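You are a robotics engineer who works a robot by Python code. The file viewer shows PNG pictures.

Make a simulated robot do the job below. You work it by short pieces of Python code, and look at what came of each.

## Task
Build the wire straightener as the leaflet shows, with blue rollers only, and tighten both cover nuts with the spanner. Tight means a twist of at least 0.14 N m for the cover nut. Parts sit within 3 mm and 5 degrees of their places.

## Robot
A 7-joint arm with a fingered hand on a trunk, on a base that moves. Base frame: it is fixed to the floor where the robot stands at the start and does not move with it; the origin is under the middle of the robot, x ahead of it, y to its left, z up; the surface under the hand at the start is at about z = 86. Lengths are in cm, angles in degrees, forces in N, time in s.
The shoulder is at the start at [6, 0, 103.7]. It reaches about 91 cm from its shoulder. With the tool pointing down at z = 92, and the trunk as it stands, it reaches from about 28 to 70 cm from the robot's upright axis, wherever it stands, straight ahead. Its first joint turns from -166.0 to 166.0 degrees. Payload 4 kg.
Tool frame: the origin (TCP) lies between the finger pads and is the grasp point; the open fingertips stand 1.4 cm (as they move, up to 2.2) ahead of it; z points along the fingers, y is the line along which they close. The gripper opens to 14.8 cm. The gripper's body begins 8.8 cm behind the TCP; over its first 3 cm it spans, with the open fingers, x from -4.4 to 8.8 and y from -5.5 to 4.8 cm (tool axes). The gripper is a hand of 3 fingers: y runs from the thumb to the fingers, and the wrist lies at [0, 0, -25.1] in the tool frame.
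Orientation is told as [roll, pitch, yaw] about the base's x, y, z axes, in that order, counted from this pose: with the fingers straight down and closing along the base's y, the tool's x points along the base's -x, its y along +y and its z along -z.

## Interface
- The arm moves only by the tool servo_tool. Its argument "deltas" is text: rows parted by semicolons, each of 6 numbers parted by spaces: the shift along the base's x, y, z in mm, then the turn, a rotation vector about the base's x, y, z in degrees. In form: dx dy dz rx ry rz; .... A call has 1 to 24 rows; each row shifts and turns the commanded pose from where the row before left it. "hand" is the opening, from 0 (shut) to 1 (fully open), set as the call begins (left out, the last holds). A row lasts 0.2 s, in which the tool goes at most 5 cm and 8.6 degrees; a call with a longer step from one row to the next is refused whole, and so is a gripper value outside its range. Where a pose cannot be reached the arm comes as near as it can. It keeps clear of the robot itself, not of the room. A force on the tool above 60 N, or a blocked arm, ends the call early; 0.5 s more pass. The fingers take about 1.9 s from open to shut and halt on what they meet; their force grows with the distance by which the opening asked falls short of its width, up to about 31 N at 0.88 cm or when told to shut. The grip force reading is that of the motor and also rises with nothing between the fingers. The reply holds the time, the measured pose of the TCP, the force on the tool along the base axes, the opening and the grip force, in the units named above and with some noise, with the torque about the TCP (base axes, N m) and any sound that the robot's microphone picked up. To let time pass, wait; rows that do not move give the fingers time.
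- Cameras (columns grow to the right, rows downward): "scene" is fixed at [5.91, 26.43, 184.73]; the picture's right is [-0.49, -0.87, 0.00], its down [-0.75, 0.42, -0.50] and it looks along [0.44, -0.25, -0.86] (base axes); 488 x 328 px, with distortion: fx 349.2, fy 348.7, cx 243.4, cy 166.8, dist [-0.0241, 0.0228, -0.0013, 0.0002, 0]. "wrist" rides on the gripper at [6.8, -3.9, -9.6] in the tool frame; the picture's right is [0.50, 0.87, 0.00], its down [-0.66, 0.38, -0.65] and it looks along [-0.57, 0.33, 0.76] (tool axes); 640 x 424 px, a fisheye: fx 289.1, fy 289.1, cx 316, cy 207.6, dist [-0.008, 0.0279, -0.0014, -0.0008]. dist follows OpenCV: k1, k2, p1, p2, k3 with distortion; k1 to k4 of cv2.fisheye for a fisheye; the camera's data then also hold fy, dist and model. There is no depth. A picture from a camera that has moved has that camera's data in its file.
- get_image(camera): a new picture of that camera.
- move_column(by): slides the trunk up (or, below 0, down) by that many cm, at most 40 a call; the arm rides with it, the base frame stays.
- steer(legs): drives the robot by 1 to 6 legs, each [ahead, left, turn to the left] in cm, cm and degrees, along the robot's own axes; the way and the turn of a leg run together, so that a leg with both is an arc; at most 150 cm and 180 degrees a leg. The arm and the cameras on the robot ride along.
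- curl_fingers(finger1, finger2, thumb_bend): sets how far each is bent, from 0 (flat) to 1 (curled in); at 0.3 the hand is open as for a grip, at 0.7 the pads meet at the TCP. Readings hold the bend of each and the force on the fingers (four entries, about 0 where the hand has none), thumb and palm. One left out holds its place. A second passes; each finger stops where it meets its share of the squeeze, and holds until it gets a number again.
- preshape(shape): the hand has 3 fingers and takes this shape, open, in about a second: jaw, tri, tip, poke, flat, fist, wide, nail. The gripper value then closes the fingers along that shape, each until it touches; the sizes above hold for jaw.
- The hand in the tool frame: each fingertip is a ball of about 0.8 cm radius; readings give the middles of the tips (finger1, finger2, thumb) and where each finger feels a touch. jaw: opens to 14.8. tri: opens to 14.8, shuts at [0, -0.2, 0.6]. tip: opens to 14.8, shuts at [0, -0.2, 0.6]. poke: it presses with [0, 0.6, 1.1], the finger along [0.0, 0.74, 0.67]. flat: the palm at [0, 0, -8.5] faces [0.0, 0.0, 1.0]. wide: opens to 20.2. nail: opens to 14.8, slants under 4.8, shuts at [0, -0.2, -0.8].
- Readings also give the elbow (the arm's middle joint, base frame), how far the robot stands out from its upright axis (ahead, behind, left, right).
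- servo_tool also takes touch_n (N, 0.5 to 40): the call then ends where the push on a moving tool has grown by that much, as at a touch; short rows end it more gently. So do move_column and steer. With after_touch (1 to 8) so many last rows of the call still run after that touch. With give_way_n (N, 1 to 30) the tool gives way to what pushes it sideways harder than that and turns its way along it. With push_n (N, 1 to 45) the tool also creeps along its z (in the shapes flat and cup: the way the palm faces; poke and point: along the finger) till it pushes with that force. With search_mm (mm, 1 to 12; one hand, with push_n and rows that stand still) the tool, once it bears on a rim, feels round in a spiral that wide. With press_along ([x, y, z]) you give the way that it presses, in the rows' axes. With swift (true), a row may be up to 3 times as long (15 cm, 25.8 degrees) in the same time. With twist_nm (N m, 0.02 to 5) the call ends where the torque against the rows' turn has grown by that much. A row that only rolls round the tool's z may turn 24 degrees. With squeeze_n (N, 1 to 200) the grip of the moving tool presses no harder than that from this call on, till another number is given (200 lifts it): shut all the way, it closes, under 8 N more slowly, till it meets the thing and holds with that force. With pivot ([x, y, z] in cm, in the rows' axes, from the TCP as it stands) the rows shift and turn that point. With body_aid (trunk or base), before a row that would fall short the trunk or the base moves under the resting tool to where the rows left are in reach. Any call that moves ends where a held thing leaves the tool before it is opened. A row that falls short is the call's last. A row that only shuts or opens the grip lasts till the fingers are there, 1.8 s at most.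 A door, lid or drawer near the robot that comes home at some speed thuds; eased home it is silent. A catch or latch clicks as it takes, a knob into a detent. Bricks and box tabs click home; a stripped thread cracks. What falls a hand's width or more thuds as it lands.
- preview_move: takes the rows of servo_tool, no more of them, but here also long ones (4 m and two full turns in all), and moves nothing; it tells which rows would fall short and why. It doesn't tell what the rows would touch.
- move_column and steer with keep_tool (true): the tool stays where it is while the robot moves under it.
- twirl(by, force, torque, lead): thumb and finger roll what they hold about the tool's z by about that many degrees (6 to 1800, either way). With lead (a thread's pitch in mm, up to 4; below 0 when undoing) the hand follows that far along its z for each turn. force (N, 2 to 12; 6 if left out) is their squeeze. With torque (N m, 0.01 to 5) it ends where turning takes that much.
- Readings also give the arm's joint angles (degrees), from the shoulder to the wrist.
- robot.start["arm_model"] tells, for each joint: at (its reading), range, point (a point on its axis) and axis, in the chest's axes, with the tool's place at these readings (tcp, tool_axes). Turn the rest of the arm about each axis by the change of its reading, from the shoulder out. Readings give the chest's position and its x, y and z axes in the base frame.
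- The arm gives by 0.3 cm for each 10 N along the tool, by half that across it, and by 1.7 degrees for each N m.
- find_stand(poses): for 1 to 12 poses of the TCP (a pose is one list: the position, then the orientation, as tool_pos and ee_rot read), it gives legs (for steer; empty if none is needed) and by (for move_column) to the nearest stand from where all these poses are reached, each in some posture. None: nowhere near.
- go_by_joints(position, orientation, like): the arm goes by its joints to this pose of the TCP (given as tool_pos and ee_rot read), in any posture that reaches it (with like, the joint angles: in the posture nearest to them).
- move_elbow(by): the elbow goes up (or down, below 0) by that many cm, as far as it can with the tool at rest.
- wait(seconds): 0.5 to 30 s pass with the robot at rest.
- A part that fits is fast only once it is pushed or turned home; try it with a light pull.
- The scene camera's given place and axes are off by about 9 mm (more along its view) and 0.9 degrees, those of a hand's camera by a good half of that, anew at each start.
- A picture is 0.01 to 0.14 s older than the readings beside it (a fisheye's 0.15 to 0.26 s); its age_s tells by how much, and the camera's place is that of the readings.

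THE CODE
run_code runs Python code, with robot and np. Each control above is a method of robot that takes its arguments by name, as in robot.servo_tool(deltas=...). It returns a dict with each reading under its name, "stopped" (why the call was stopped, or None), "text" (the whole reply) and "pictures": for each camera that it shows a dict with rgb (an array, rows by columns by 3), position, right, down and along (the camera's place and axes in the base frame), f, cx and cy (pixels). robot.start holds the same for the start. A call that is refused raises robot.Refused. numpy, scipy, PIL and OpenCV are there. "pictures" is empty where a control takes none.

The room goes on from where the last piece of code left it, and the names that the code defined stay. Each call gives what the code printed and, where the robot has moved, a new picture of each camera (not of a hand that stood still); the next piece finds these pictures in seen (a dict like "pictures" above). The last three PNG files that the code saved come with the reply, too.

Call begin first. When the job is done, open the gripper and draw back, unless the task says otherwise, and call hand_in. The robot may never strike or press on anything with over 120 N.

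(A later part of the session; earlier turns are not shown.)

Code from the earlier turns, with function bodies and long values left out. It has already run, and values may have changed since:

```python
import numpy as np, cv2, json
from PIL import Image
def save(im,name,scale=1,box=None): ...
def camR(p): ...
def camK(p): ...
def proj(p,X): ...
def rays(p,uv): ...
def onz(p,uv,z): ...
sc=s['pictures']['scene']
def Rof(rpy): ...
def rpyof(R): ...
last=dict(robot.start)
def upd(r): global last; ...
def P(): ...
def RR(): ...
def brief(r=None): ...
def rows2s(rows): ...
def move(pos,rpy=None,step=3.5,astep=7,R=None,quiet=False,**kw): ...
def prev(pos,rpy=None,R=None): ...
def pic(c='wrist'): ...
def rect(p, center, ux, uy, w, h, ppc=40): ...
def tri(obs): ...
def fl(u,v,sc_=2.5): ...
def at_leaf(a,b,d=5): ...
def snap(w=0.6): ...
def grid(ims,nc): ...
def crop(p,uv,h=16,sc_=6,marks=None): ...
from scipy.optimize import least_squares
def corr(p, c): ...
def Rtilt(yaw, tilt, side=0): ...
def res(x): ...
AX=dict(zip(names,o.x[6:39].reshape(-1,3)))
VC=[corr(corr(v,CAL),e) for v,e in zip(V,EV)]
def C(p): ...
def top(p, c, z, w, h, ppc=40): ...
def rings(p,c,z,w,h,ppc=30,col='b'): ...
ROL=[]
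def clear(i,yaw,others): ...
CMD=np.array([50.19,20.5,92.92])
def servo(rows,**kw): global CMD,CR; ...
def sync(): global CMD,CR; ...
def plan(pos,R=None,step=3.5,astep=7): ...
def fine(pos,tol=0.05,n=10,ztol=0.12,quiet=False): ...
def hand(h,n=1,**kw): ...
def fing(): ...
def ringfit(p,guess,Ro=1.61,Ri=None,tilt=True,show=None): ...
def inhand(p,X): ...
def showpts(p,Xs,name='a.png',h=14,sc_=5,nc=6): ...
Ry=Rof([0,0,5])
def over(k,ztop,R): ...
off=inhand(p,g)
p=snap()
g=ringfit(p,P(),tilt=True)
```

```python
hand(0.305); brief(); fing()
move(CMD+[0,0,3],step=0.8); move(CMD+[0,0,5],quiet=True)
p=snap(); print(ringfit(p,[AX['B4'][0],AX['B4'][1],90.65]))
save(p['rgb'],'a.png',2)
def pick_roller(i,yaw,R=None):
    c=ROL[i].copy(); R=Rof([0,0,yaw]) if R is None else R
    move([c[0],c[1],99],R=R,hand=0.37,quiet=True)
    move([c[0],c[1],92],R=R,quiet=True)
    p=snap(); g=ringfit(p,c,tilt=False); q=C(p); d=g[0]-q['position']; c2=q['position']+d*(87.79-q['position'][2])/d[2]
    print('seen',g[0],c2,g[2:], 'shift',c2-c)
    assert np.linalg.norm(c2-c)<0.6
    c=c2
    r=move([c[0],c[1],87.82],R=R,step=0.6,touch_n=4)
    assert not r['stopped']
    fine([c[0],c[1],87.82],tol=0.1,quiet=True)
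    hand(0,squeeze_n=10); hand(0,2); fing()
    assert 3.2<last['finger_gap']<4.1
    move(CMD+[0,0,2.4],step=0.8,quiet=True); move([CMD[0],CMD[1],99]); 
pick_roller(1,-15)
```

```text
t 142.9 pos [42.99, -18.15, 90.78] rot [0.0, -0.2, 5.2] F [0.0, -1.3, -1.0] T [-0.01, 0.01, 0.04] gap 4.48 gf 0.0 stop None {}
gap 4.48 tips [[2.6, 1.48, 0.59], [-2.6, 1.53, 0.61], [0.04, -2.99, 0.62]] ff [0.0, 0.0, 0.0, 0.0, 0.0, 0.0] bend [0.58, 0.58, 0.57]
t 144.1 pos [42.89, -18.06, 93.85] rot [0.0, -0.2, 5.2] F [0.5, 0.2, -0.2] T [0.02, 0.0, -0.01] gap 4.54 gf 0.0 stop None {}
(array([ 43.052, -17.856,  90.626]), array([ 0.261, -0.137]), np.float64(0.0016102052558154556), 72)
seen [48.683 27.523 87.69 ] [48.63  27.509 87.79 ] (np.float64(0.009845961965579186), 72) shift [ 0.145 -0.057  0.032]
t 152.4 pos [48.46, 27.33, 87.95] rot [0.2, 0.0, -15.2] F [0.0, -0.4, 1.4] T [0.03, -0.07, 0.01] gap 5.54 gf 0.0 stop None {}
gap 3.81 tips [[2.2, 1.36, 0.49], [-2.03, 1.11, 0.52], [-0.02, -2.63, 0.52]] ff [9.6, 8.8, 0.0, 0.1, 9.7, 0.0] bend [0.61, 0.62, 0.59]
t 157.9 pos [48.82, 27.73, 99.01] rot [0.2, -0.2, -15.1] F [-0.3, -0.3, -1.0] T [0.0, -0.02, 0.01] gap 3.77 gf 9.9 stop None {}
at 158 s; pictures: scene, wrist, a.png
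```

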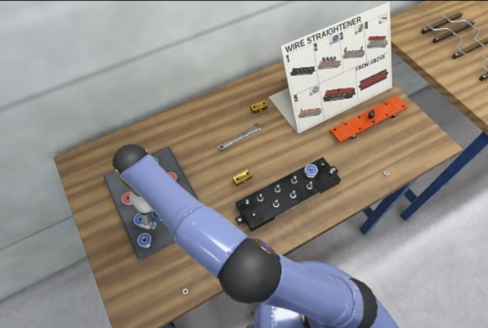

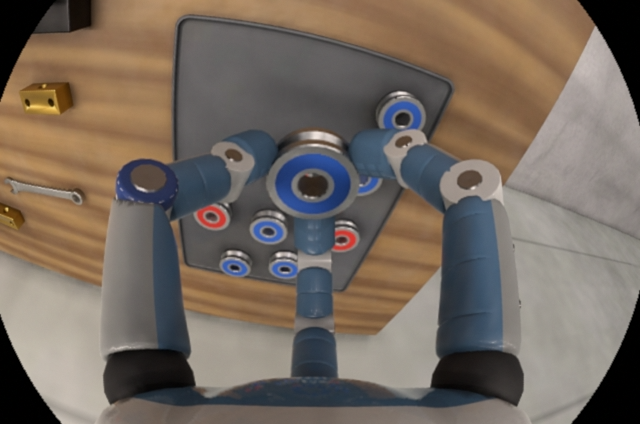

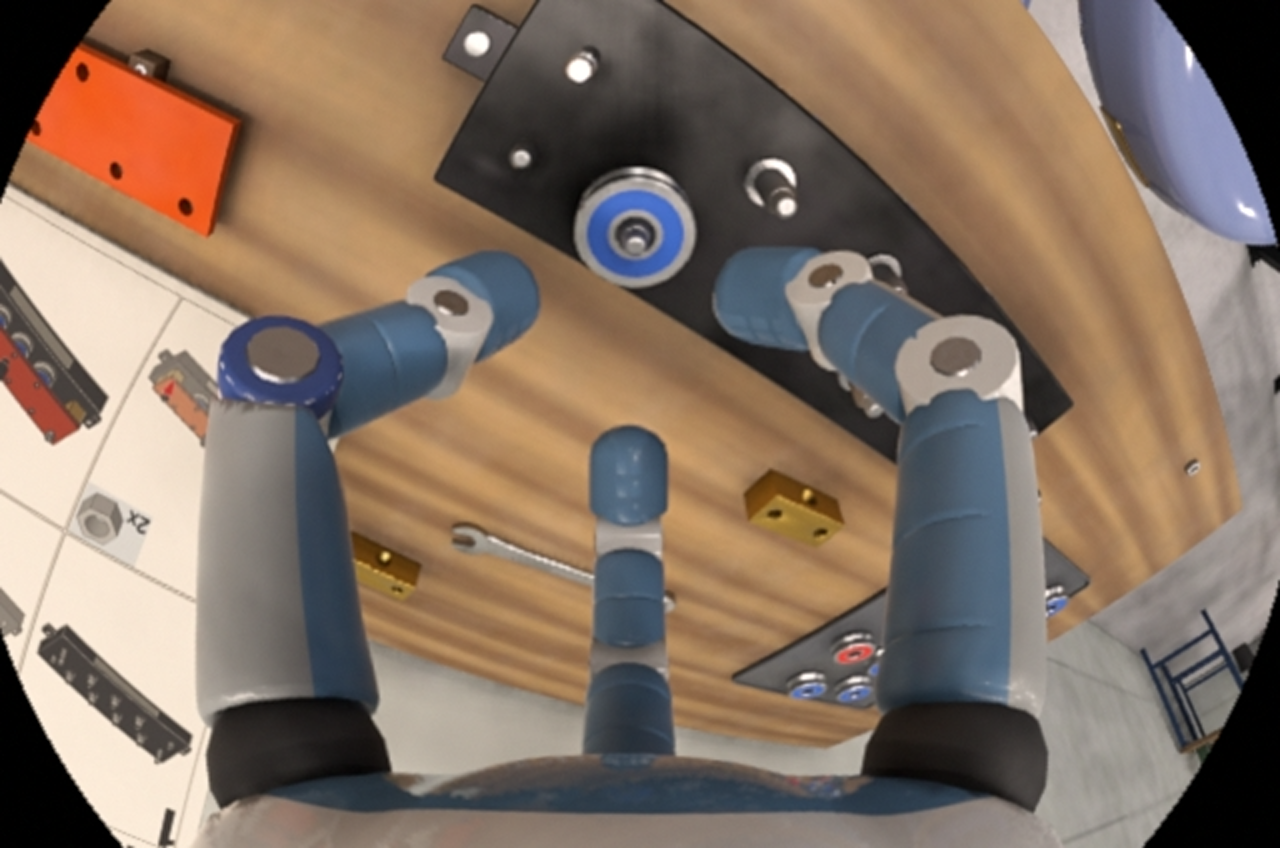

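```python
def place_roller(k,yaw,R=None):
    global off
    R=Rof([0,0,yaw]) if R is None else R
    off=np.array([0,0,0.05])
    move(over(k,99,R),R=R,quiet=True)
    move(over(k,94.0,R),R=R,step=1.5,quiet=True)
    p=snap(); g=ringfit(p,P(),tilt=True); print('tilt',g[1]); off=inhand(p,ringfit(p,P(),tilt=False)[0]); print('off',off)
    showpts(p,AX,'b.png')
    fine(over(k,93.5,R),tol=0.06,n=6)
    r=servo([[0,0,-3,0,0,0]]*12,touch_n=4); brief()
    p=snap(); g=ringfit(p,P(),tilt=True); print(g,g[0]-AX[k])
    return g[0][2]<90.85
def release_roller(k):
    hand(0.305); brief()
    move(CMD+[0,0,3],step=0.8,quiet=True); move([CMD[0],CMD[1],99],quiet=True)
    p=snap(); print('seated',ringfit(p,[AX[k][0],AX[k][1],90.65]))
if place_roller('B3',-30): release_roller('B3')
```

```text
tilt [0.306 0.426]
off [-0.015 -0.11   0.019]
fine 5 err [-0.054  0.01   0.069] cmd-pos [-0.002 -0.067  0.05 ]
t 167.0 pos [43.02, -11.86, 92.28] rot [0.2, 0.0, -30.1] F [3.2, 0.2, -2.6] T [0.04, -0.05, 0.02] gap 3.71 gf 9.7 stop stopped in row 6: the force on the tool changed by as much as was asked; the commanded pose now lies on the row's line, as far along as the tool got {}
(array([ 43.022, -11.899,  92.174]), array([-1.005,  0.185]), np.float64(0.002626602785802623), 72) [0.118 0.024 0.485]
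at 168 s; pictures: scene, wrist, b.png
```

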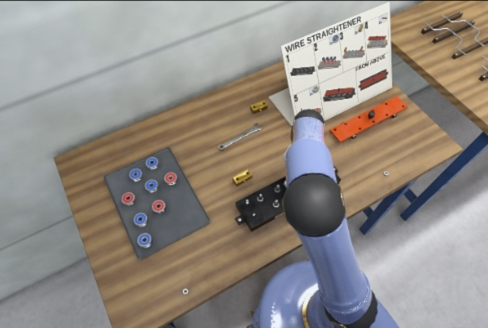

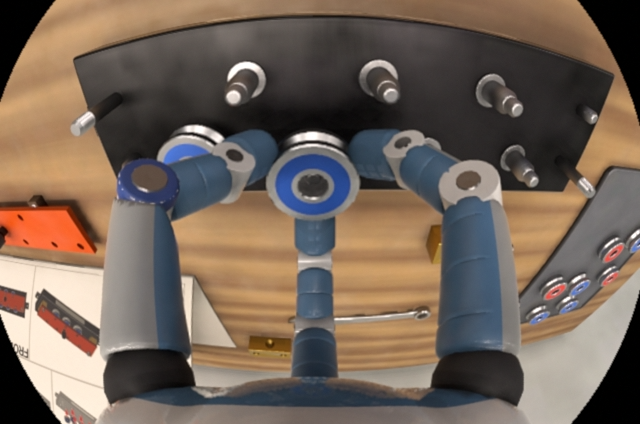

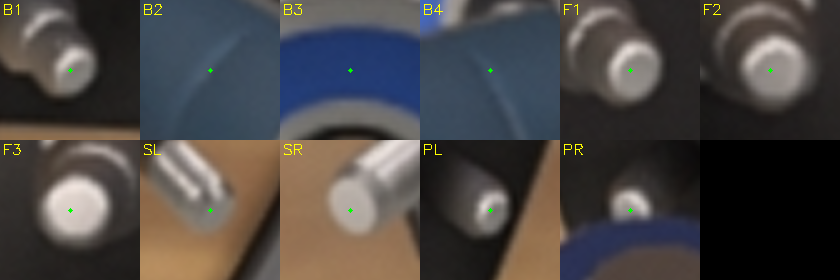

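```python
def meanF(t=0.6):
    r=upd(robot.wait(seconds=t)); return np.array(r.get('mean force',r['force'])),np.array(r['ft_torque'])
def seat(zt,tn=6,n=5,k=0.25):
    for i in range(n):
        F,Tq=meanF(); print('  F',F,'T',Tq,'pos',P())
        lat=np.clip(F[:2]*k,-0.8,0.8)*(np.linalg.norm(F[:2])>1)
        m=int(np.ceil((P()[2]-zt+0.3)/0.25))
        r=servo([[lat[0],lat[1],0,0,0,0]]+[[0,0,-2.5,0,0,0]]*m,touch_n=tn); brief()
        if P()[2]<zt+0.15: return True
    return False
seat(90.72)
p=snap(); g=ringfit(p,P(),tilt=True); print(g,g[0]-AX['B3'])
if g[0][2]<90.85: release_roller('B3')
```

```text
F [ 3.19 -0.32 -2.06] T [ 0.   -0.07  0.02] pos [ 43.02 -11.86  92.28]
t 170.7 pos [43.07, -11.85, 90.74] rot [0.1, 0.1, -30.2] F [0.0, 0.3, 1.1] T [0.07, 0.03, 0.03] gap 3.7 gf 10.1 stop stopped in row 9: the force on the tool changed by as much as was asked; the commanded pose now lies on the row's line, as far along as the tool got {}
(array([ 42.97 , -11.787,  90.585]), array([-0.825,  0.082]), np.float64(0.001918043610279141), 72) [ 0.066  0.136 -1.105]
t 172.6 pos [43.09, -11.81, 90.65] rot [0.1, 0.1, -30.1] F [0.4, 0.4, 0.2] T [0.01, 0.0, -0.06] gap 4.49 gf 0.0 stop None {}
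seated (array([ 43.016, -11.976,  90.505]), array([-0.648,  0.248]), np.float64(0.002970152607961407), 72)
at 175 s; pictures: scene, wrist
```

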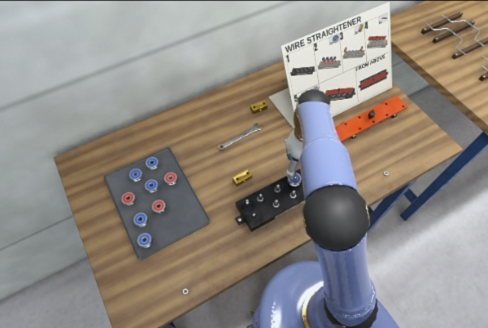

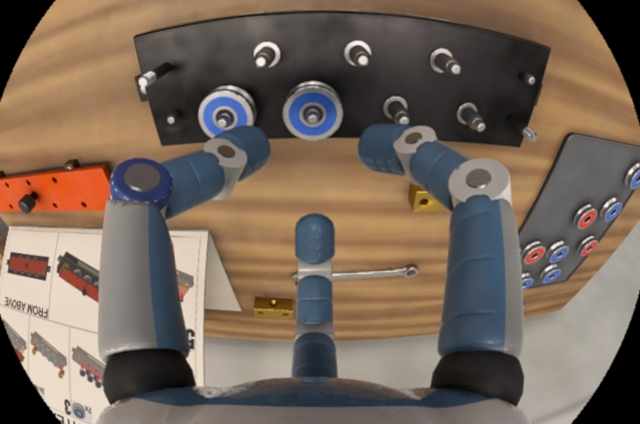

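```python
BIAS=np.array([0.06,0,0])
def over(k,ztop,R): return np.array([AX[k][0],AX[k][1],ztop])+BIAS-R@off
def place_full(k,yaw,R=None):
    ok=place_roller(k,yaw,R)
    if not ok and P()[2]<92.8:
        seat(90.72)
        p=snap(); g=ringfit(p,P(),tilt=True); print(g,g[0]-AX[k]); ok=g[0][2]<90.85
    if ok: release_roller(k)
    return ok
pick_roller(0,25)
print(place_full('B2',-30))
```

```text
seen [48.526 34.903 87.849] [48.545 34.929 87.79 ] (np.float64(0.0014271105208502055), 72) shift [ 0.15  -0.056  0.067]
t 182.6 pos [48.4, 34.99, 87.97] rot [-0.2, 0.0, 25.2] F [0.0, 0.0, 1.1] T [0.01, 0.09, 0.01] gap 5.52 gf 0.0 stop stopped in row 7: the force on the tool changed by as much as was asked; the commanded pose now lies on the row's line, as far along as the tool got {}
Traceback (most recent call last):
  File "code26", line 11, in <module>
    pick_roller(0,25)
    ~~~~~~~~~~~^^^^^^
  File "code23", line 15, in pick_roller
    assert not r['stopped']
           ^^^^^^^^^^^^^^^^
AssertionError
at 183 s; pictures: scene, wrist
```

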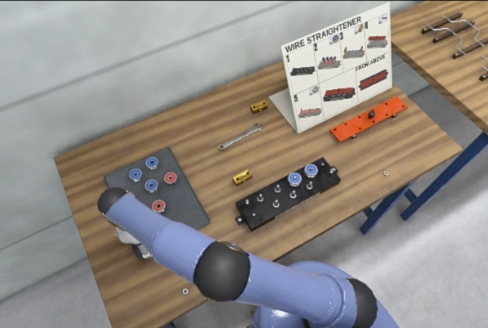

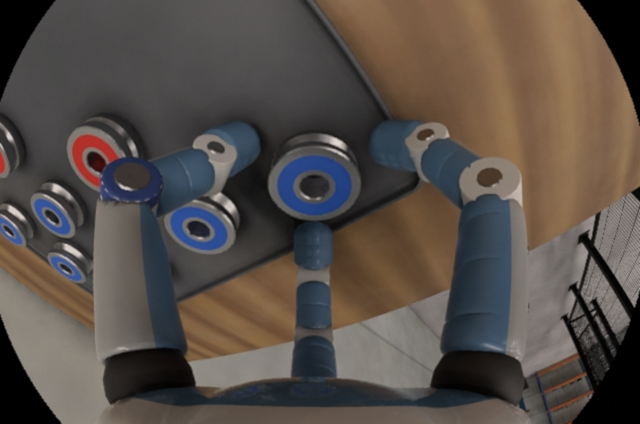

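```python
fing()
hand(0.31); brief()
move([48.5,34.95,87.87],touch_n=4)
hand(0,squeeze_n=10); hand(0,2); fing()
assert 3.2<last['finger_gap']<4.1
move(CMD+[0,0,2.4],step=0.8,quiet=True); move([CMD[0],CMD[1],99])
print(place_full('B2',-30))
```

```text
gap 5.52 tips [[3.08, 1.83, 0.6], [-3.08, 1.77, 0.59], [0.03, -3.47, 0.56]] ff [1.3, 0.1, 0.1, 0.0, 0.1, 0.1] bend [0.55, 0.55, 0.55]
t 183.5 pos [48.4, 35.01, 87.94] rot [-0.2, 0.0, 25.2] F [-0.5, 0.0, 0.9] T [0.01, 0.02, 0.0] gap 4.35 gf 0.0 stop None {}
t 184.2 pos [48.42, 35.03, 87.9] rot [-0.1, 0.0, 25.2] F [-0.9, 0.6, 3.2] T [0.05, 0.06, 0.02] gap 4.79 gf 0.1 stop None {}
gap 3.68 tips [[2.22, 1.33, 0.51], [-2.09, 1.19, 0.42], [0.05, -2.46, 0.5]] ff [9.1, 8.5, 0.0, 0.1, 8.2, 0.1] bend [0.61, 0.61, 0.6]
t 188.1 pos [48.66, 35.07, 99.18] rot [-0.2, 0.0, 25.2] F [0.4, 0.2, -1.1] T [0.02, 0.01, -0.01] gap 3.69 gf 10.3 stop None {}
tilt [-1.087  0.009]
off [ 0.073 -0.087  0.009]
fine 4 err [ 0.057 -0.007 -0.041] cmd-pos [0.004 0.046 0.022]
t 197.9 pos [43.0, -5.84, 90.87] rot [-0.1, -0.3, -30.2] F [-0.1, 0.3, -0.4] T [0.0, -0.03, 0.01] gap 3.71 gf 10.0 stop stopped in row 11: the force on the tool changed by as much as was asked; the commanded pose now lies on the row's line, as far along as the tool got {}
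(array([43.115, -5.906, 90.667]), array([0.096, 0.84 ]), np.float64(0.0031961910104719715), 72) [ 0.254  0.05  -0.998]
t 199.8 pos [43.01, -5.83, 90.85] rot [-0.1, -0.3, -30.2] F [0.4, 0.2, 0.1] T [-0.01, -0.01, 0.0] gap 4.48 gf 0.1 stop None {}
seated (array([43.11 , -5.837, 90.588]), array([-0.689,  0.334]), np.float64(0.00307849923127701), 72)
True
at 202 s; pictures: scene, wrist, b.png
```

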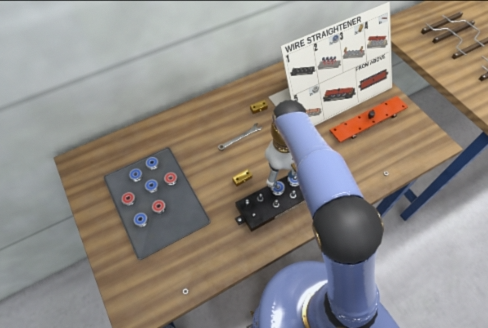

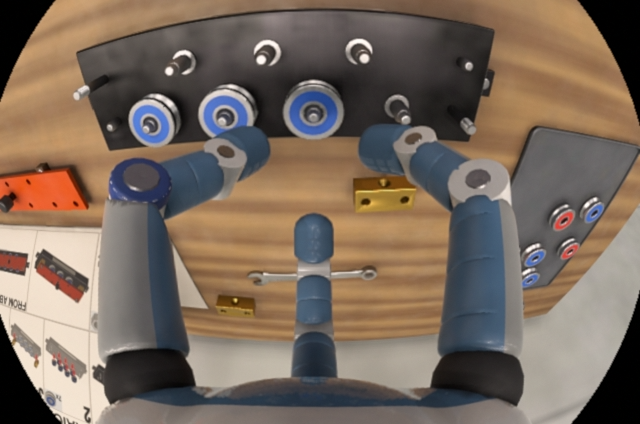

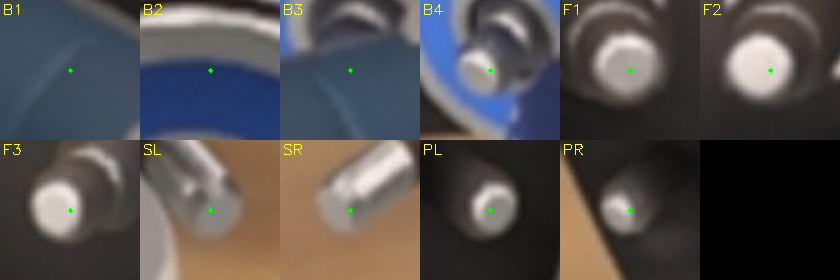

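```python
def pick_roller(i,yaw,R=None,z=87.95,opn=0.37):
    c=ROL[i].copy(); R=Rof([0,0,yaw]) if R is None else R
    move([c[0],c[1],99],R=R,hand=opn,quiet=True)
    move([c[0],c[1],92.5],R=R,quiet=True)
    p=snap(); g=ringfit(p,c,tilt=False); q=C(p); d=g[0]-q['position']; c2=q['position']+d*(87.79-q['position'][2])/d[2]
    print('seen',g[0],c2,g[2:], 'shift',c2-c)
    assert np.linalg.norm(c2-c)<0.6
    c=c2
    r=move([c[0],c[1],z],R=R,step=0.6,touch_n=4)
    assert P()[2]<z+0.25
    hand(0,squeeze_n=10); hand(0,2); fing()
    assert 3.2<last['finger_gap']<4.1
    move(CMD+[0,0,2.4],step=0.8,quiet=True); move([CMD[0],CMD[1],99]); 
pick_roller(3,-45)
print(place_full('B1',-30))
for i in (4,5,6):
    print(i); prev([ROL[i][0],ROL[i][1],88],[0,0,-30])
```

```text
seen [54.982 33.756 87.899] [55.036 33.742 87.79 ] (np.float64(0.001784046191225963), 72) shift [ 0.165 -0.001  0.048]
t 209.2 pos [54.97, 33.73, 88.01] rot [0.2, -0.1, -44.8] F [0.5, 0.0, 1.1] T [-0.02, -0.04, 0.03] gap 5.57 gf 0.1 stop stopped in row 8: the force on the tool changed by as much as was asked; the commanded pose now lies on the row's line, as far along as the tool got {}
gap 3.59 tips [[2.17, 1.28, 0.64], [-2.1, 1.28, 0.55], [-0.05, -2.56, 0.6]] ff [9.1, 8.0, 0.0, 0.0, 10.7, 0.1] bend [0.61, 0.62, 0.6]
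t 213.3 pos [55.06, 33.66, 98.95] rot [0.2, 0.0, -44.8] F [-1.0, -0.5, -1.8] T [0.02, 0.04, -0.04] gap 3.48 gf 10.2 stop None {}
tilt [-0.652 -0.458]
off [ 0.022 -0.224  0.153]
fine 5 err [ 0.052 -0.012 -0.097] cmd-pos [-0.049 -0.022  0.075]
t 223.4 pos [43.13, 0.34, 90.92] rot [0.1, 0.1, -30.4] F [-0.8, -0.4, -0.5] T [0.0, 0.0, -0.02] gap 3.57 gf 9.5 stop stopped in row 12: the force on the tool changed by as much as was asked; the commanded pose now lies on the row's line, as far along as the tool got {}
(array([42.972,  0.081, 90.658]), array([-0.242,  0.052]), np.float64(0.0036887268760666947), 72) [ 0.131  0.036 -0.96 ]
t 225.2 pos [43.13, 0.35, 90.9] rot [0.1, 0.1, -30.4] F [-0.1, -0.3, 0.0] T [0.02, 0.02, 0.05] gap 4.38 gf 0.1 stop None {}
seated (array([42.93 ,  0.094, 90.674]), array([-0.162,  0.085]), np.float64(0.0018562732602868115), 72)
True
4
every row is in reach
fingertips at the last pose, as now bent (base frame): [[62.2, 29.2, 87.3], [66.7, 26.6, 87.3], [62.2, 24.0, 87.3]]
5
would fall short: row 5 (row 5: the arm is stretched; short by 5.3 cm and 0.0 degrees; no clear posture reaches the last pose from here; it does with the base 20.0 cm ahead and 0.0 to the left; it does with the tool turned by [26.0, -15.0, 0.0] degrees about the base axes; with body_aid the robot looks for a place from which the rows are in reach)
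fingertips at the last pose, as now bent (base frame): [[68.3, 32.1, 87.3], [72.8, 29.5, 87.3], [68.3, 26.9, 87.3]]
6
would fall short: row 4 (row 4: the arm is stretched; short by 4.3 cm and 0.0 degrees; no clear posture reaches the last pose from here; it does with the base 10.0 cm ahead and 0.0 to the left; it does with the tool turned by [26.0, -15.0, 0.0] degrees about the base axes; with body_aid the robot looks for a place from which the rows are in reach)
fingertips at the last pose, as now bent (base frame): [[69.8, 26.0, 87.3], [74.3, 23.4, 87.3], [69.8, 20.8, 87.3]]
at 228 s; pictures: scene, wrist, b.png
```

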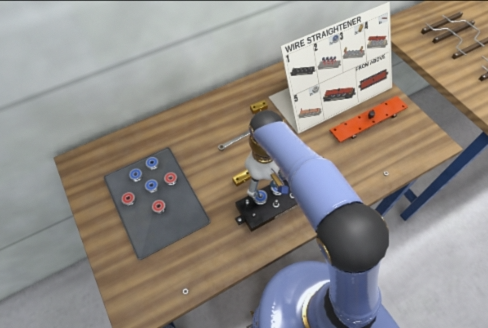

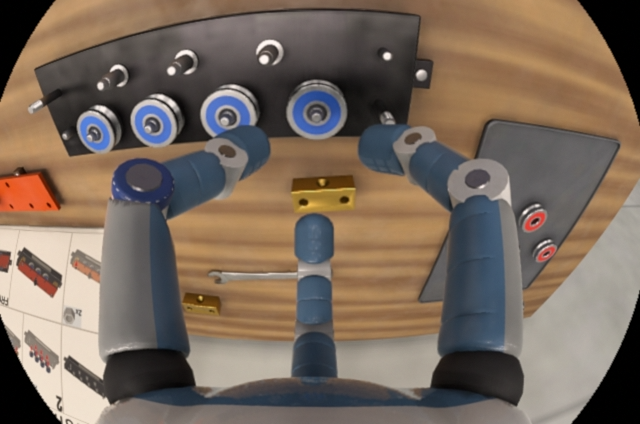

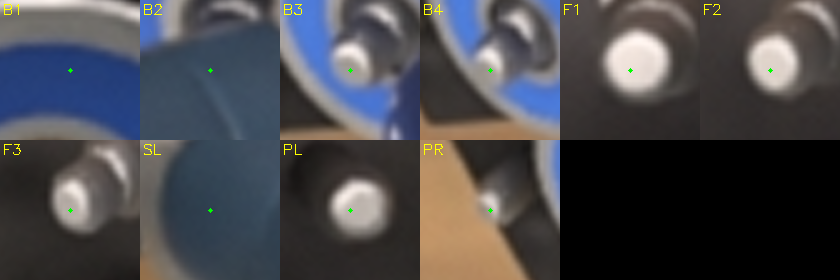

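```python
def release_roller(k):
    hand(0.295); brief()
    move(CMD+[0,0,3],step=0.6,touch_n=4); move([CMD[0],CMD[1],99],quiet=True)
    p=snap(); print('seated',ringfit(p,[AX[k][0],AX[k][1],90.65]))
def pick_roller(i,yaw,R=None,z=88.03,opn=0.37,zh=92.5,zu=99,back=np.zeros(3)):
    c=ROL[i].copy(); R=Rof([0,0,yaw]) if R is None else R
    move(np.array([c[0],c[1],zu])+back,R=R,hand=opn,quiet=True)
    move([c[0],c[1],zh],R=R)
    p=snap(); g=ringfit(p,c,tilt=False); q=C(p); d=g[0]-q['position']; c2=q['position']+d*(87.79-q['position'][2])/d[2]
    print('seen',g[0],c2,g[2:], 'shift',c2-c)
    assert np.linalg.norm(c2-c)<0.6
    c=c2
    r=move([c[0],c[1],z],R=R,step=0.6,touch_n=4)
    assert P()[2]<z+0.25
    hand(0,squeeze_n=10); hand(0,2); fing()
    assert 3.2<last['finger_gap']<4.1
    move(CMD+[0,0,2.4],step=0.8,quiet=True); move([CMD[0],CMD[1],zh],quiet=True); move(np.array([CMD[0],CMD[1],zu])+back); 
pick_roller(4,-52,back=np.array([-4,-2,0]))
print(place_full('F3',-30))
```

```text
t 231.2 pos [63.83, 26.43, 92.28] rot [-0.1, 0.0, -51.4] F [0.5, 0.0, 1.1] T [-0.03, 0.01, 0.0] gap 5.35 gf 0.0 stop None {}
seen [63.831 26.619 87.747] [63.81  26.627 87.79 ] (np.float64(0.00088571959817485), 72) shift [ 0.03  -0.043 -0.001]
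t 233.8 pos [63.72, 26.53, 88.01] rot [-0.1, 0.0, -51.4] F [0.9, 0.9, 0.7] T [0.0, 0.02, 0.0] gap 5.36 gf 0.1 stop None {}
gap 3.37 tips [[2.22, 1.36, 0.58], [-2.25, 1.3, 0.61], [-0.03, -2.42, 0.59]] ff [8.9, 9.5, 0.1, 0.1, 9.2, 0.0] bend [0.61, 0.61, 0.61]
t 238.3 pos [59.69, 24.5, 98.87] rot [0.1, -0.1, -51.6] F [0.1, -1.1, -1.4] T [-0.01, 0.0, 0.03] gap 3.37 gf 10.4 stop None {}
tilt [0.169 0.068]
off [-0.171  0.228  0.156]
fine 5 err [-0.075 -0.071  0.056] cmd-pos [0.065 0.049 0.037]
t 248.9 pos [38.95, -15.05, 90.78] rot [-0.2, 0.2, -30.2] F [0.4, -0.4, -0.9] T [0.0, -0.01, 0.03] gap 3.48 gf 9.3 stop stopped in row 12: the force on the tool changed by as much as was asked; the commanded pose now lies on the row's line, as far along as the tool got {}
(array([ 39.013, -14.985,  90.685]), array([-0.04 , -0.098]), np.float64(0.0011118732276541587), 72) [-0.024 -0.046 -1.003]
t 250.8 pos [38.95, -15.05, 90.77] rot [-0.2, 0.2, -30.2] F [0.0, -0.6, -0.3] T [-0.01, -0.01, -0.01] gap 4.33 gf 0.1 stop None {}
t 252.4 pos [38.67, -15.02, 93.89] rot [-0.2, 0.1, -30.1] F [0.3, 0.6, -0.2] T [0.02, 0.03, -0.01] gap 4.35 gf 0.0 stop None {}
seated (array([ 39.131, -14.981,  90.543]), array([-0.051, -0.03 ]), np.float64(0.0008360414969103003), 72)
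True
at 254 s; pictures: scene, wrist, b.png
```

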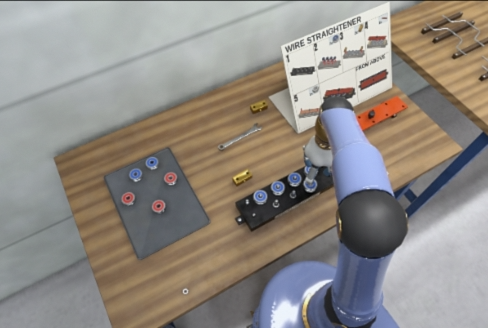

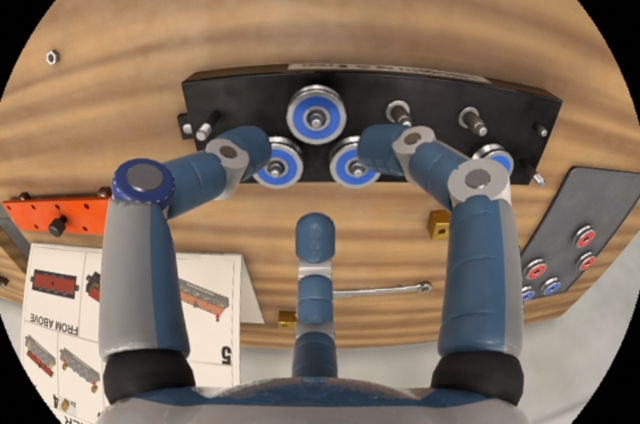

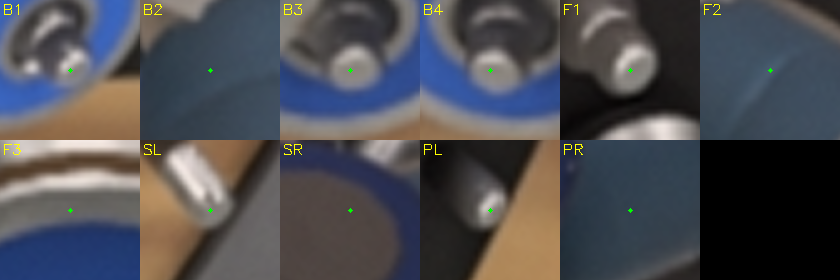

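```python
print('edge',onz(sc,np.array([(480,984),(800,830),(1100,625),(1290,510)])/3,86.1))
print('feet',onz(sc,np.array([(1092,698),(1215,658)])/3,0))
for nm,v,uvs in [('V12',VC[12],[(470,185),(475,150),(478,225),(495,262),(530,288)]),('V5',VC[5],[(457,150),(462,190),(480,225),(470,100)])]:
    for uv in uvs:
        print(nm,uv,[ (z,round(float(np.linalg.norm(onz(v,uv,z)[0,:2])),1)) for z in (92,88,86,83,80,75,70,60)])
print('edge wrist',onz(VC[12],[(464,150),(463,260),(452,340)],86.1))
move([30,10,104],[0,0,-120])
p=snap(); save(p['rgb'],'a.png',2)
```

```text
edge [[ 24.241  40.89   86.1  ]
 [ 21.945  10.045  86.1  ]
 [ 24.462 -27.283  86.1  ]
 [ 24.901 -54.059  86.1  ]]
feet [[ 29.919 -63.515   0.   ]
 [ 24.674 -88.763   0.   ]]
V12 (470, 185) [(92, 28.9), (88, 26.6), (86, 25.5), (83, 23.8), (80, 22.2), (75, 19.5), (70, 17.1), (60, 13.0)]
V12 (475, 150) [(92, 28.6), (88, 26.2), (86, 25.0), (83, 23.2), (80, 21.4), (75, 18.4), (70, 15.4), (60, 9.5)]
V12 (478, 225) [(92, 27.9), (88, 25.7), (86, 24.7), (83, 23.3), (80, 22.0), (75, 20.2), (70, 18.9), (60, 18.6)]
V12 (495, 262) [(92, 26.2), (88, 24.3), (86, 23.6), (83, 22.7), (80, 22.2), (75, 22.1), (70, 23.0), (60, 27.4)]
V12 (530, 288) [(92, 22.6), (88, 21.5), (86, 21.5), (83, 21.9), (80, 23.0), (75, 26.1), (70, 30.2), (60, 40.3)]
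V5 (457, 150) [(92, 29.7), (88, 27.4), (86, 26.3), (83, 24.8), (80, 23.5), (75, 21.6), (70, 20.5), (60, 20.4)]
V5 (462, 190) [(92, 28.1), (88, 26.1), (86, 25.2), (83, 24.2), (80, 23.6), (75, 23.4), (70, 24.3), (60, 28.9)]
V5 (480, 225) [(92, 25.4), (88, 23.9), (86, 23.6), (83, 23.6), (80, 24.3), (75, 26.8), (70, 30.6), (60, 40.5)]
V5 (470, 100) [(92, 30.0), (88, 27.5), (86, 26.3), (83, 24.4), (80, 22.6), (75, 19.7), (70, 16.9), (60, 12.2)]
edge wrist [[26.006 -5.111 86.1  ]
 [26.448  8.233 86.1  ]
 [27.189 21.462 86.1  ]]
t 256.9 pos [29.85, 10.04, 103.95] rot [0.4, -0.2, -119.8] F [0.1, 0.0, 1.1] T [0.02, -0.01, 0.02] gap 4.37 gf 0.0 stop None {}
at 257 s; pictures: scene, wrist, a.png
```

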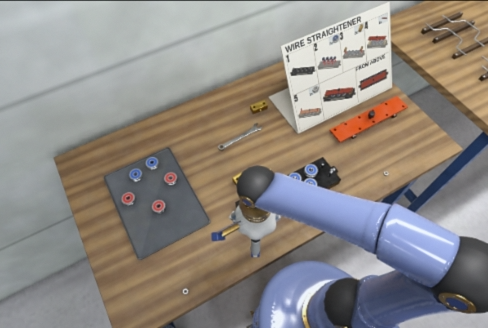

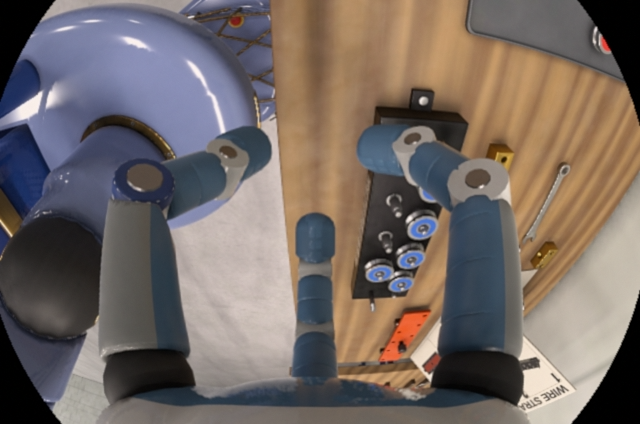

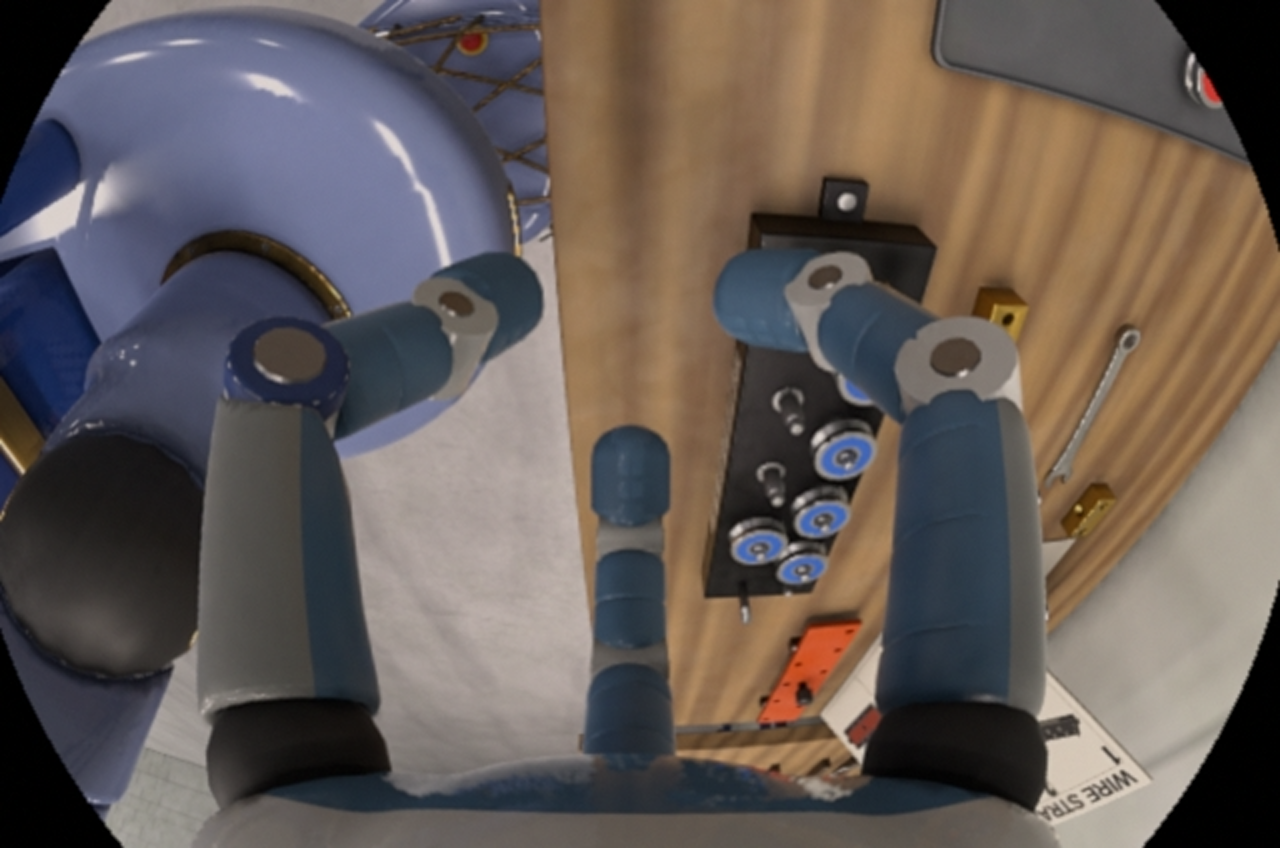

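```python
prev([16,38,104],[0,0,-30])
move([30,30,104],[0,0,-30]); move([16,38,104],[0,0,-30])
pl=snap(); save(pl['rgb'],'a.png',2.5); print(last['joint angles'])
```

```text
every row is in reach
fingertips at the last pose, as now bent (base frame): [[14.3, 40.6, 103.4], [18.7, 38.1, 103.4], [14.3, 35.4, 103.4]]
t 260.5 pos [29.97, 30.02, 104.19] rot [0.3, -0.1, -29.7] F [1.0, -0.2, 0.4] T [0.0, -0.03, 0.02] gap 4.37 gf 0.1 stop None {}
t 262.0 pos [15.77, 38.1, 104.05] rot [0.1, -0.1, -29.9] F [0.2, -0.5, -0.9] T [0.03, -0.01, -0.02] gap 4.37 gf 0.0 stop None {}
[-69.0, 6.8, 7.1, 103.2, -0.9, 69.9, 16.2]
at 263 s; pictures: scene, wrist, a.png
```

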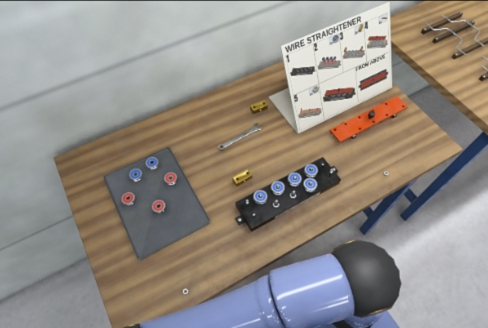

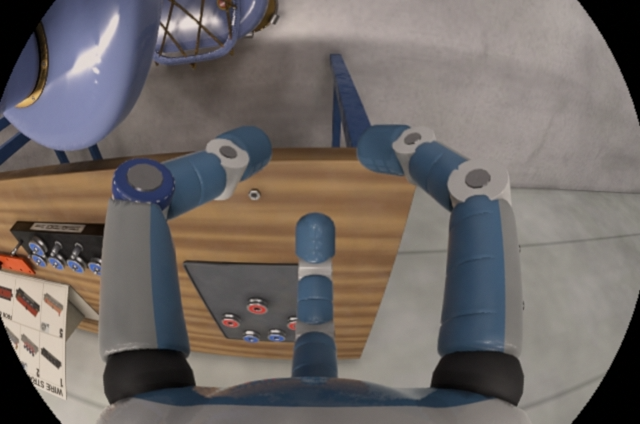

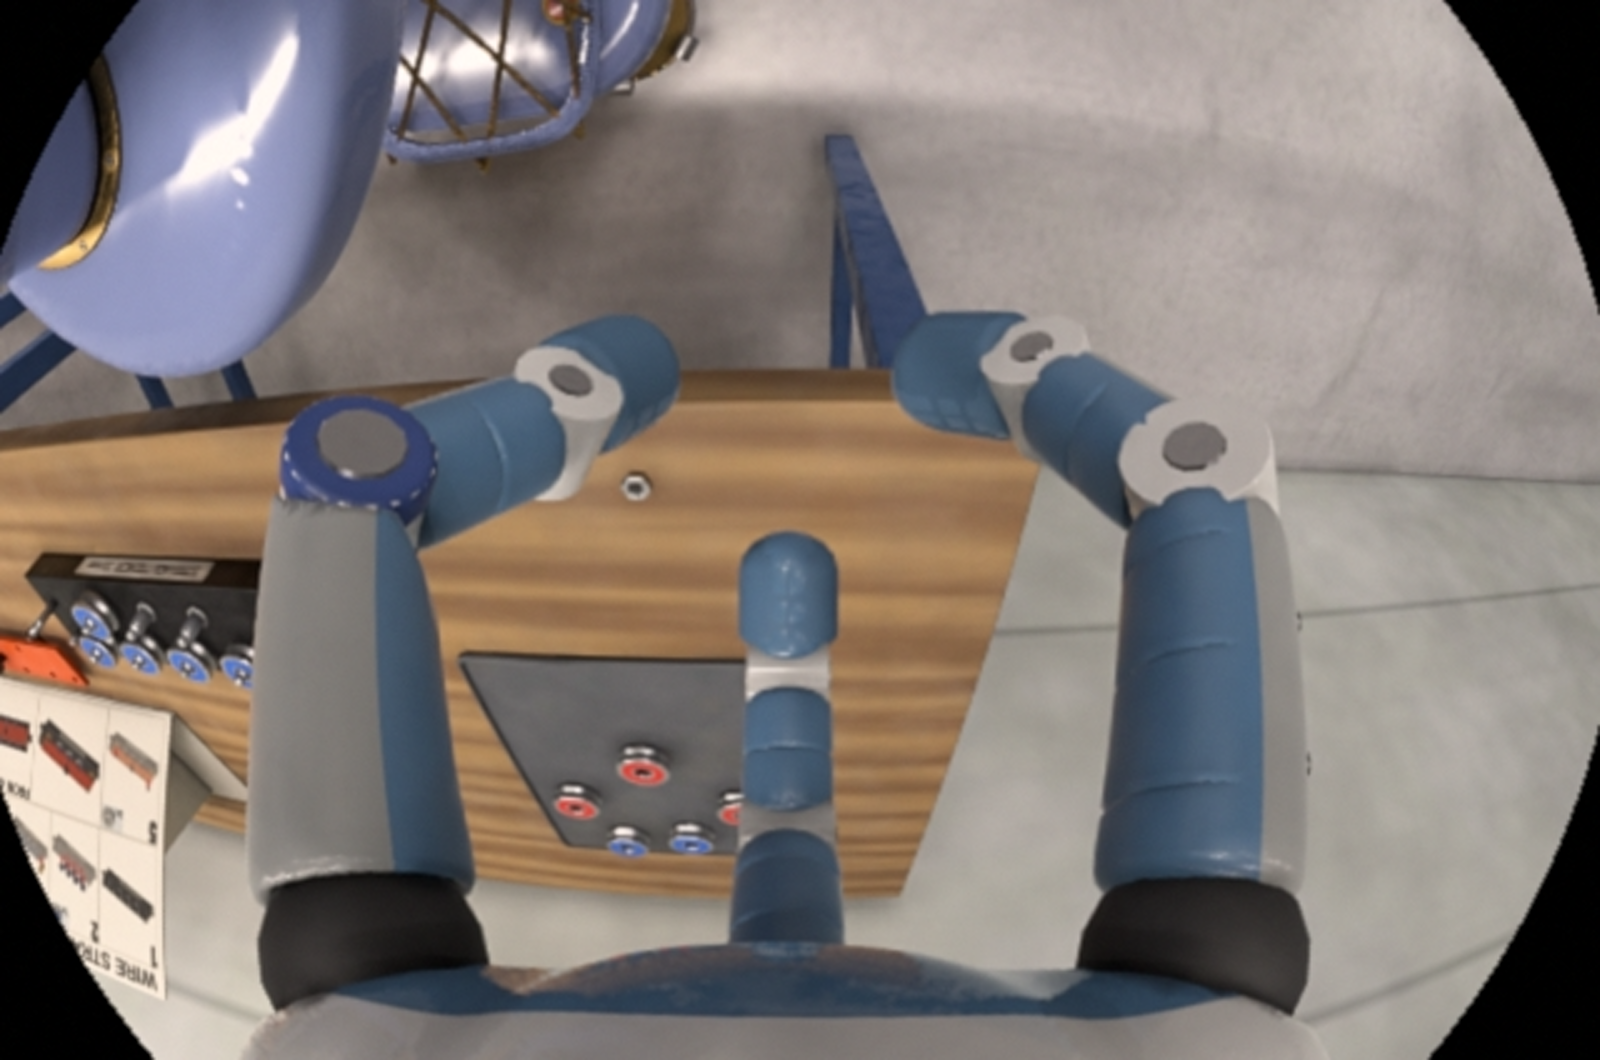

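```python
q=C(pl)
print('leg foot',onz(q,np.array([(825,137),(852,137)])/2.5,0))
print('edge',onz(q,np.array([(720,401),(880,402),(200,420)])/2.5,86.1))
for z in (0,10,20,30,40,50):
    print(z,onz(q,np.array([(485,168),(585,137),(633,90),(698,42)])/2.5,z)[:,:2].round(1).tolist())
for uv in [(398,80),(365,200),(310,300),(240,360)]:
    print(uv,[ (z,onz(q,np.array(uv)/2.5,z)[0,:2].round(1).tolist()) for z in (86,80,75,70,60)])
```

```text
leg foot [[30.358 43.6    0.   ]
 [30.243 47.75   0.   ]]
edge [[25.653 34.997 86.1  ]
 [25.663 42.253 86.1  ]
 [25.307  4.206 86.1  ]]
0 [[32.3, -11.5], [29.0, 6.2], [22.0, 14.4], [15.0, 24.6]]
10 [[30.2, -7.1], [27.2, 9.0], [20.8, 16.5], [14.4, 25.8]]
20 [[28.1, -2.8], [25.4, 11.8], [19.6, 18.6], [13.9, 27.0]]
30 [[26.0, 1.6], [23.6, 14.6], [18.4, 20.7], [13.3, 28.2]]
40 [[23.9, 5.9], [21.7, 17.4], [17.2, 22.7], [12.7, 29.4]]
50 [[21.8, 10.3], [19.9, 20.2], [16.0, 24.8], [12.1, 30.5]]
(398, 80) [(86, [10.0, 22.7]), (80, [10.3, 19.4]), (75, [10.6, 16.7]), (70, [10.9, 13.9]), (60, [11.5, 8.4])]
(365, 200) [(86, [14.8, 20.0]), (80, [16.2, 16.1]), (75, [17.4, 12.9]), (70, [18.5, 9.6]), (60, [20.8, 3.1])]
(310, 300) [(86, [19.1, 15.4]), (80, [21.5, 10.6]), (75, [23.4, 6.5]), (70, [25.3, 2.4]), (60, [29.2, -5.7])]
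(240, 360) [(86, [21.9, 9.4]), (80, [24.8, 3.2]), (75, [27.2, -2.0]), (70, [29.6, -7.1]), (60, [34.5, -17.4])]
at 263 s; pictures: none, as the robot has not moved
```

```python
move([32,25,104],[0,0,-30],quiet=True); move([42,-2,102],[0,0,-30])
r=upd(robot.steer(legs=[[0,22,0]])); sync(); print(r['text'])
move([40,-8,101],[0,0,-30])
p=snap(); showpts(p,AX,'b.png',h=25,sc_=3)
```

```text
t 266.5 pos [41.85, -2.19, 101.96] rot [0.2, 0.1, -29.8] F [0.7, 0.7, 0.3] T [-0.04, -0.01, 0.0] gap 4.37 gf 0.0 stop None {}
t: 268.5
tool_pos: [41.79, 19.8, 102.04]
ee_rot: [0.1, 0.0, -29.8]
force: [-0.5, -0.6, 0.6]
ft_torque: [0.03, 0.01, 0.0]
finger_gap: 4.37
gripper_force: 0.1
shape: tri
bend: [0.58, 0.58, 0.58]
finger forces: [0.0, 0.0, 0.1, 0.0, 0.0, 0.0]
fingertips: [[2.62, 1.47, 0.57], [-2.5, 1.44, 0.62], [-0.06, -2.98, 0.6]]
joint angles: [-25.0, 2.6, -29.3, 112.4, 1.5, 65.3, -65.2]
elbow: [11.18, 22.53, 137.43]
trunk travel left (down, up): [-47.3, 11.7]
robot x, y, heading: [0.09, 21.81, -0.3]
stands out: [48.7, 28.5, 31.5, 30.0]
chest position: [0.09, 22.0, 103.7]
chest axes: [[1.0, -0.0032, 0.0], [0.0032, 1.0, 0.0002], [0.0, -0.0002, 1.0]]
t 271.2 pos [40.05, -8.0, 100.88] rot [0.1, 0.0, -29.8] F [0.1, -0.2, -0.3] T [0.02, -0.02, -0.03] gap 4.37 gf 0.1 stop None {}
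at 272 s; pictures: scene, wrist, b.png
```

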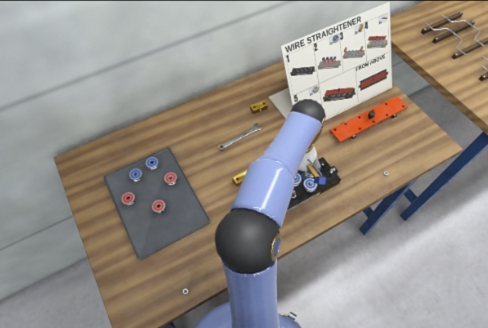

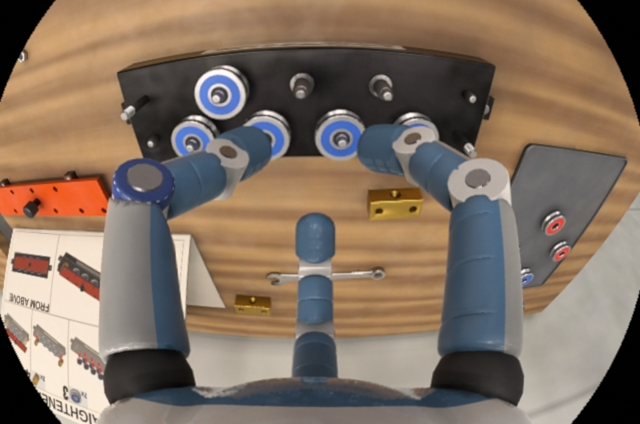

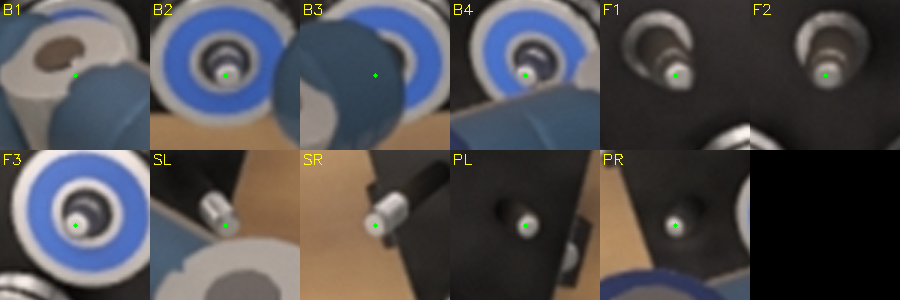

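```python
for i in (5,6):
    print(i); prev([ROL[i][0],ROL[i][1],91.5],[0,0,-30])
```

```text
5
every row is in reach
fingertips at the last pose, as now bent (base frame): [[68.5, 32.2, 90.9], [72.9, 29.6, 90.9], [68.5, 27.0, 90.9]]
6
would fall short: row 5 (row 5: the arm is stretched; short by 0.6 cm and 0.0 degrees; the last pose is in reach with the trunk moved by 5.0 cm; with body_aid the robot looks for a place from which the rows are in reach)
fingertips at the last pose, as now bent (base frame): [[70.0, 26.0, 90.9], [74.4, 23.4, 90.9], [70.0, 20.8, 90.9]]
at 272 s; pictures: scene, wrist
```

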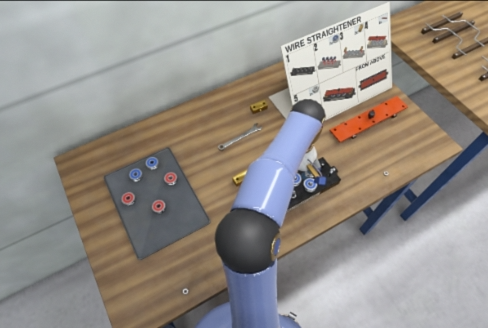

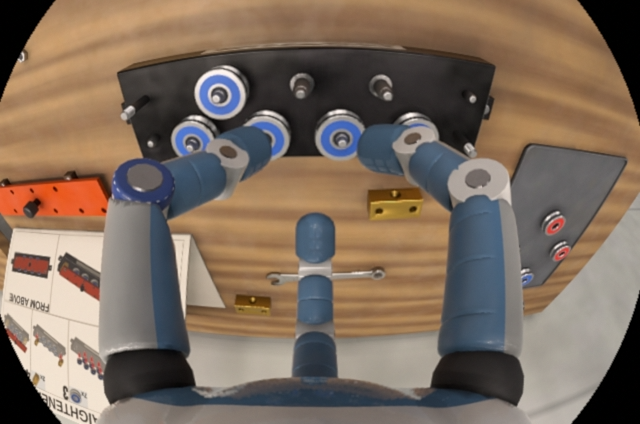

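```python
pick_roller(5,-30,back=np.array([-5,-1,0]),zh=91.5)
print(place_full('F2',-30))
```

```text
t 276.4 pos [69.96, 29.53, 91.53] rot [-0.1, 0.2, -30.0] F [0.1, -0.1, 0.1] T [-0.01, -0.03, 0.02] gap 5.49 gf 0.1 stop None {}
seen [69.873 29.504 87.737] [69.844 29.504 87.79 ] (np.float64(0.0012610626383010581), 72) shift [-0.084 -0.121  0.008]
t 278.8 pos [69.94, 29.51, 88.06] rot [0.1, 0.1, -29.9] F [0.9, 0.5, -0.1] T [0.02, -0.03, 0.01] gap 5.49 gf 0.0 stop None {}
gap 3.4 tips [[2.34, 1.4, 0.61], [-2.12, 1.17, 0.52], [0.01, -2.48, 0.58]] ff [6.6, 5.7, 0.1, 0.1, 6.5, 0.0] bend [0.6, 0.62, 0.61]
t 283.6 pos [65.07, 28.48, 99.11] rot [0.2, 0.0, -29.9] F [-0.2, 0.4, -1.0] T [-0.01, -0.02, 0.0] gap 3.48 gf 10.1 stop None {}
tilt [0.319 0.752]
off [-0.006  0.196  0.312]
fine 1 err [-0.028 -0.051 -0.038] cmd-pos [0.065 0.118 0.048]
t 291.8 pos [39.01, -9.27, 90.94] rot [-0.2, 0.1, -30.4] F [0.0, 0.6, -0.1] T [0.01, -0.01, 0.01] gap 3.5 gf 10.0 stop stopped in row 12: the force on the tool changed by as much as was asked; the commanded pose now lies on the row's line, as far along as the tool got {}
(array([39.166, -8.884, 90.749]), array([-0.169,  0.448]), np.float64(0.0038125289657279238), 72) [ 0.171  0.081 -0.933]
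t 293.7 pos [39.05, -9.02, 90.91] rot [-0.2, 0.1, -30.4] F [0.6, 0.4, -0.2] T [-0.01, -0.04, 0.0] gap 4.32 gf 0.0 stop None {}
t 295.3 pos [39.01, -8.93, 93.86] rot [-0.2, 0.1, -30.4] F [-0.8, 0.0, 0.7] T [0.0, 0.04, 0.0] gap 4.33 gf 0.1 stop None {}
seated (array([39.17 , -8.843, 90.583]), array([-0.681,  0.116]), np.float64(0.003936062814616781), 72)
True
at 297 s; pictures: scene, wrist, b.png
```

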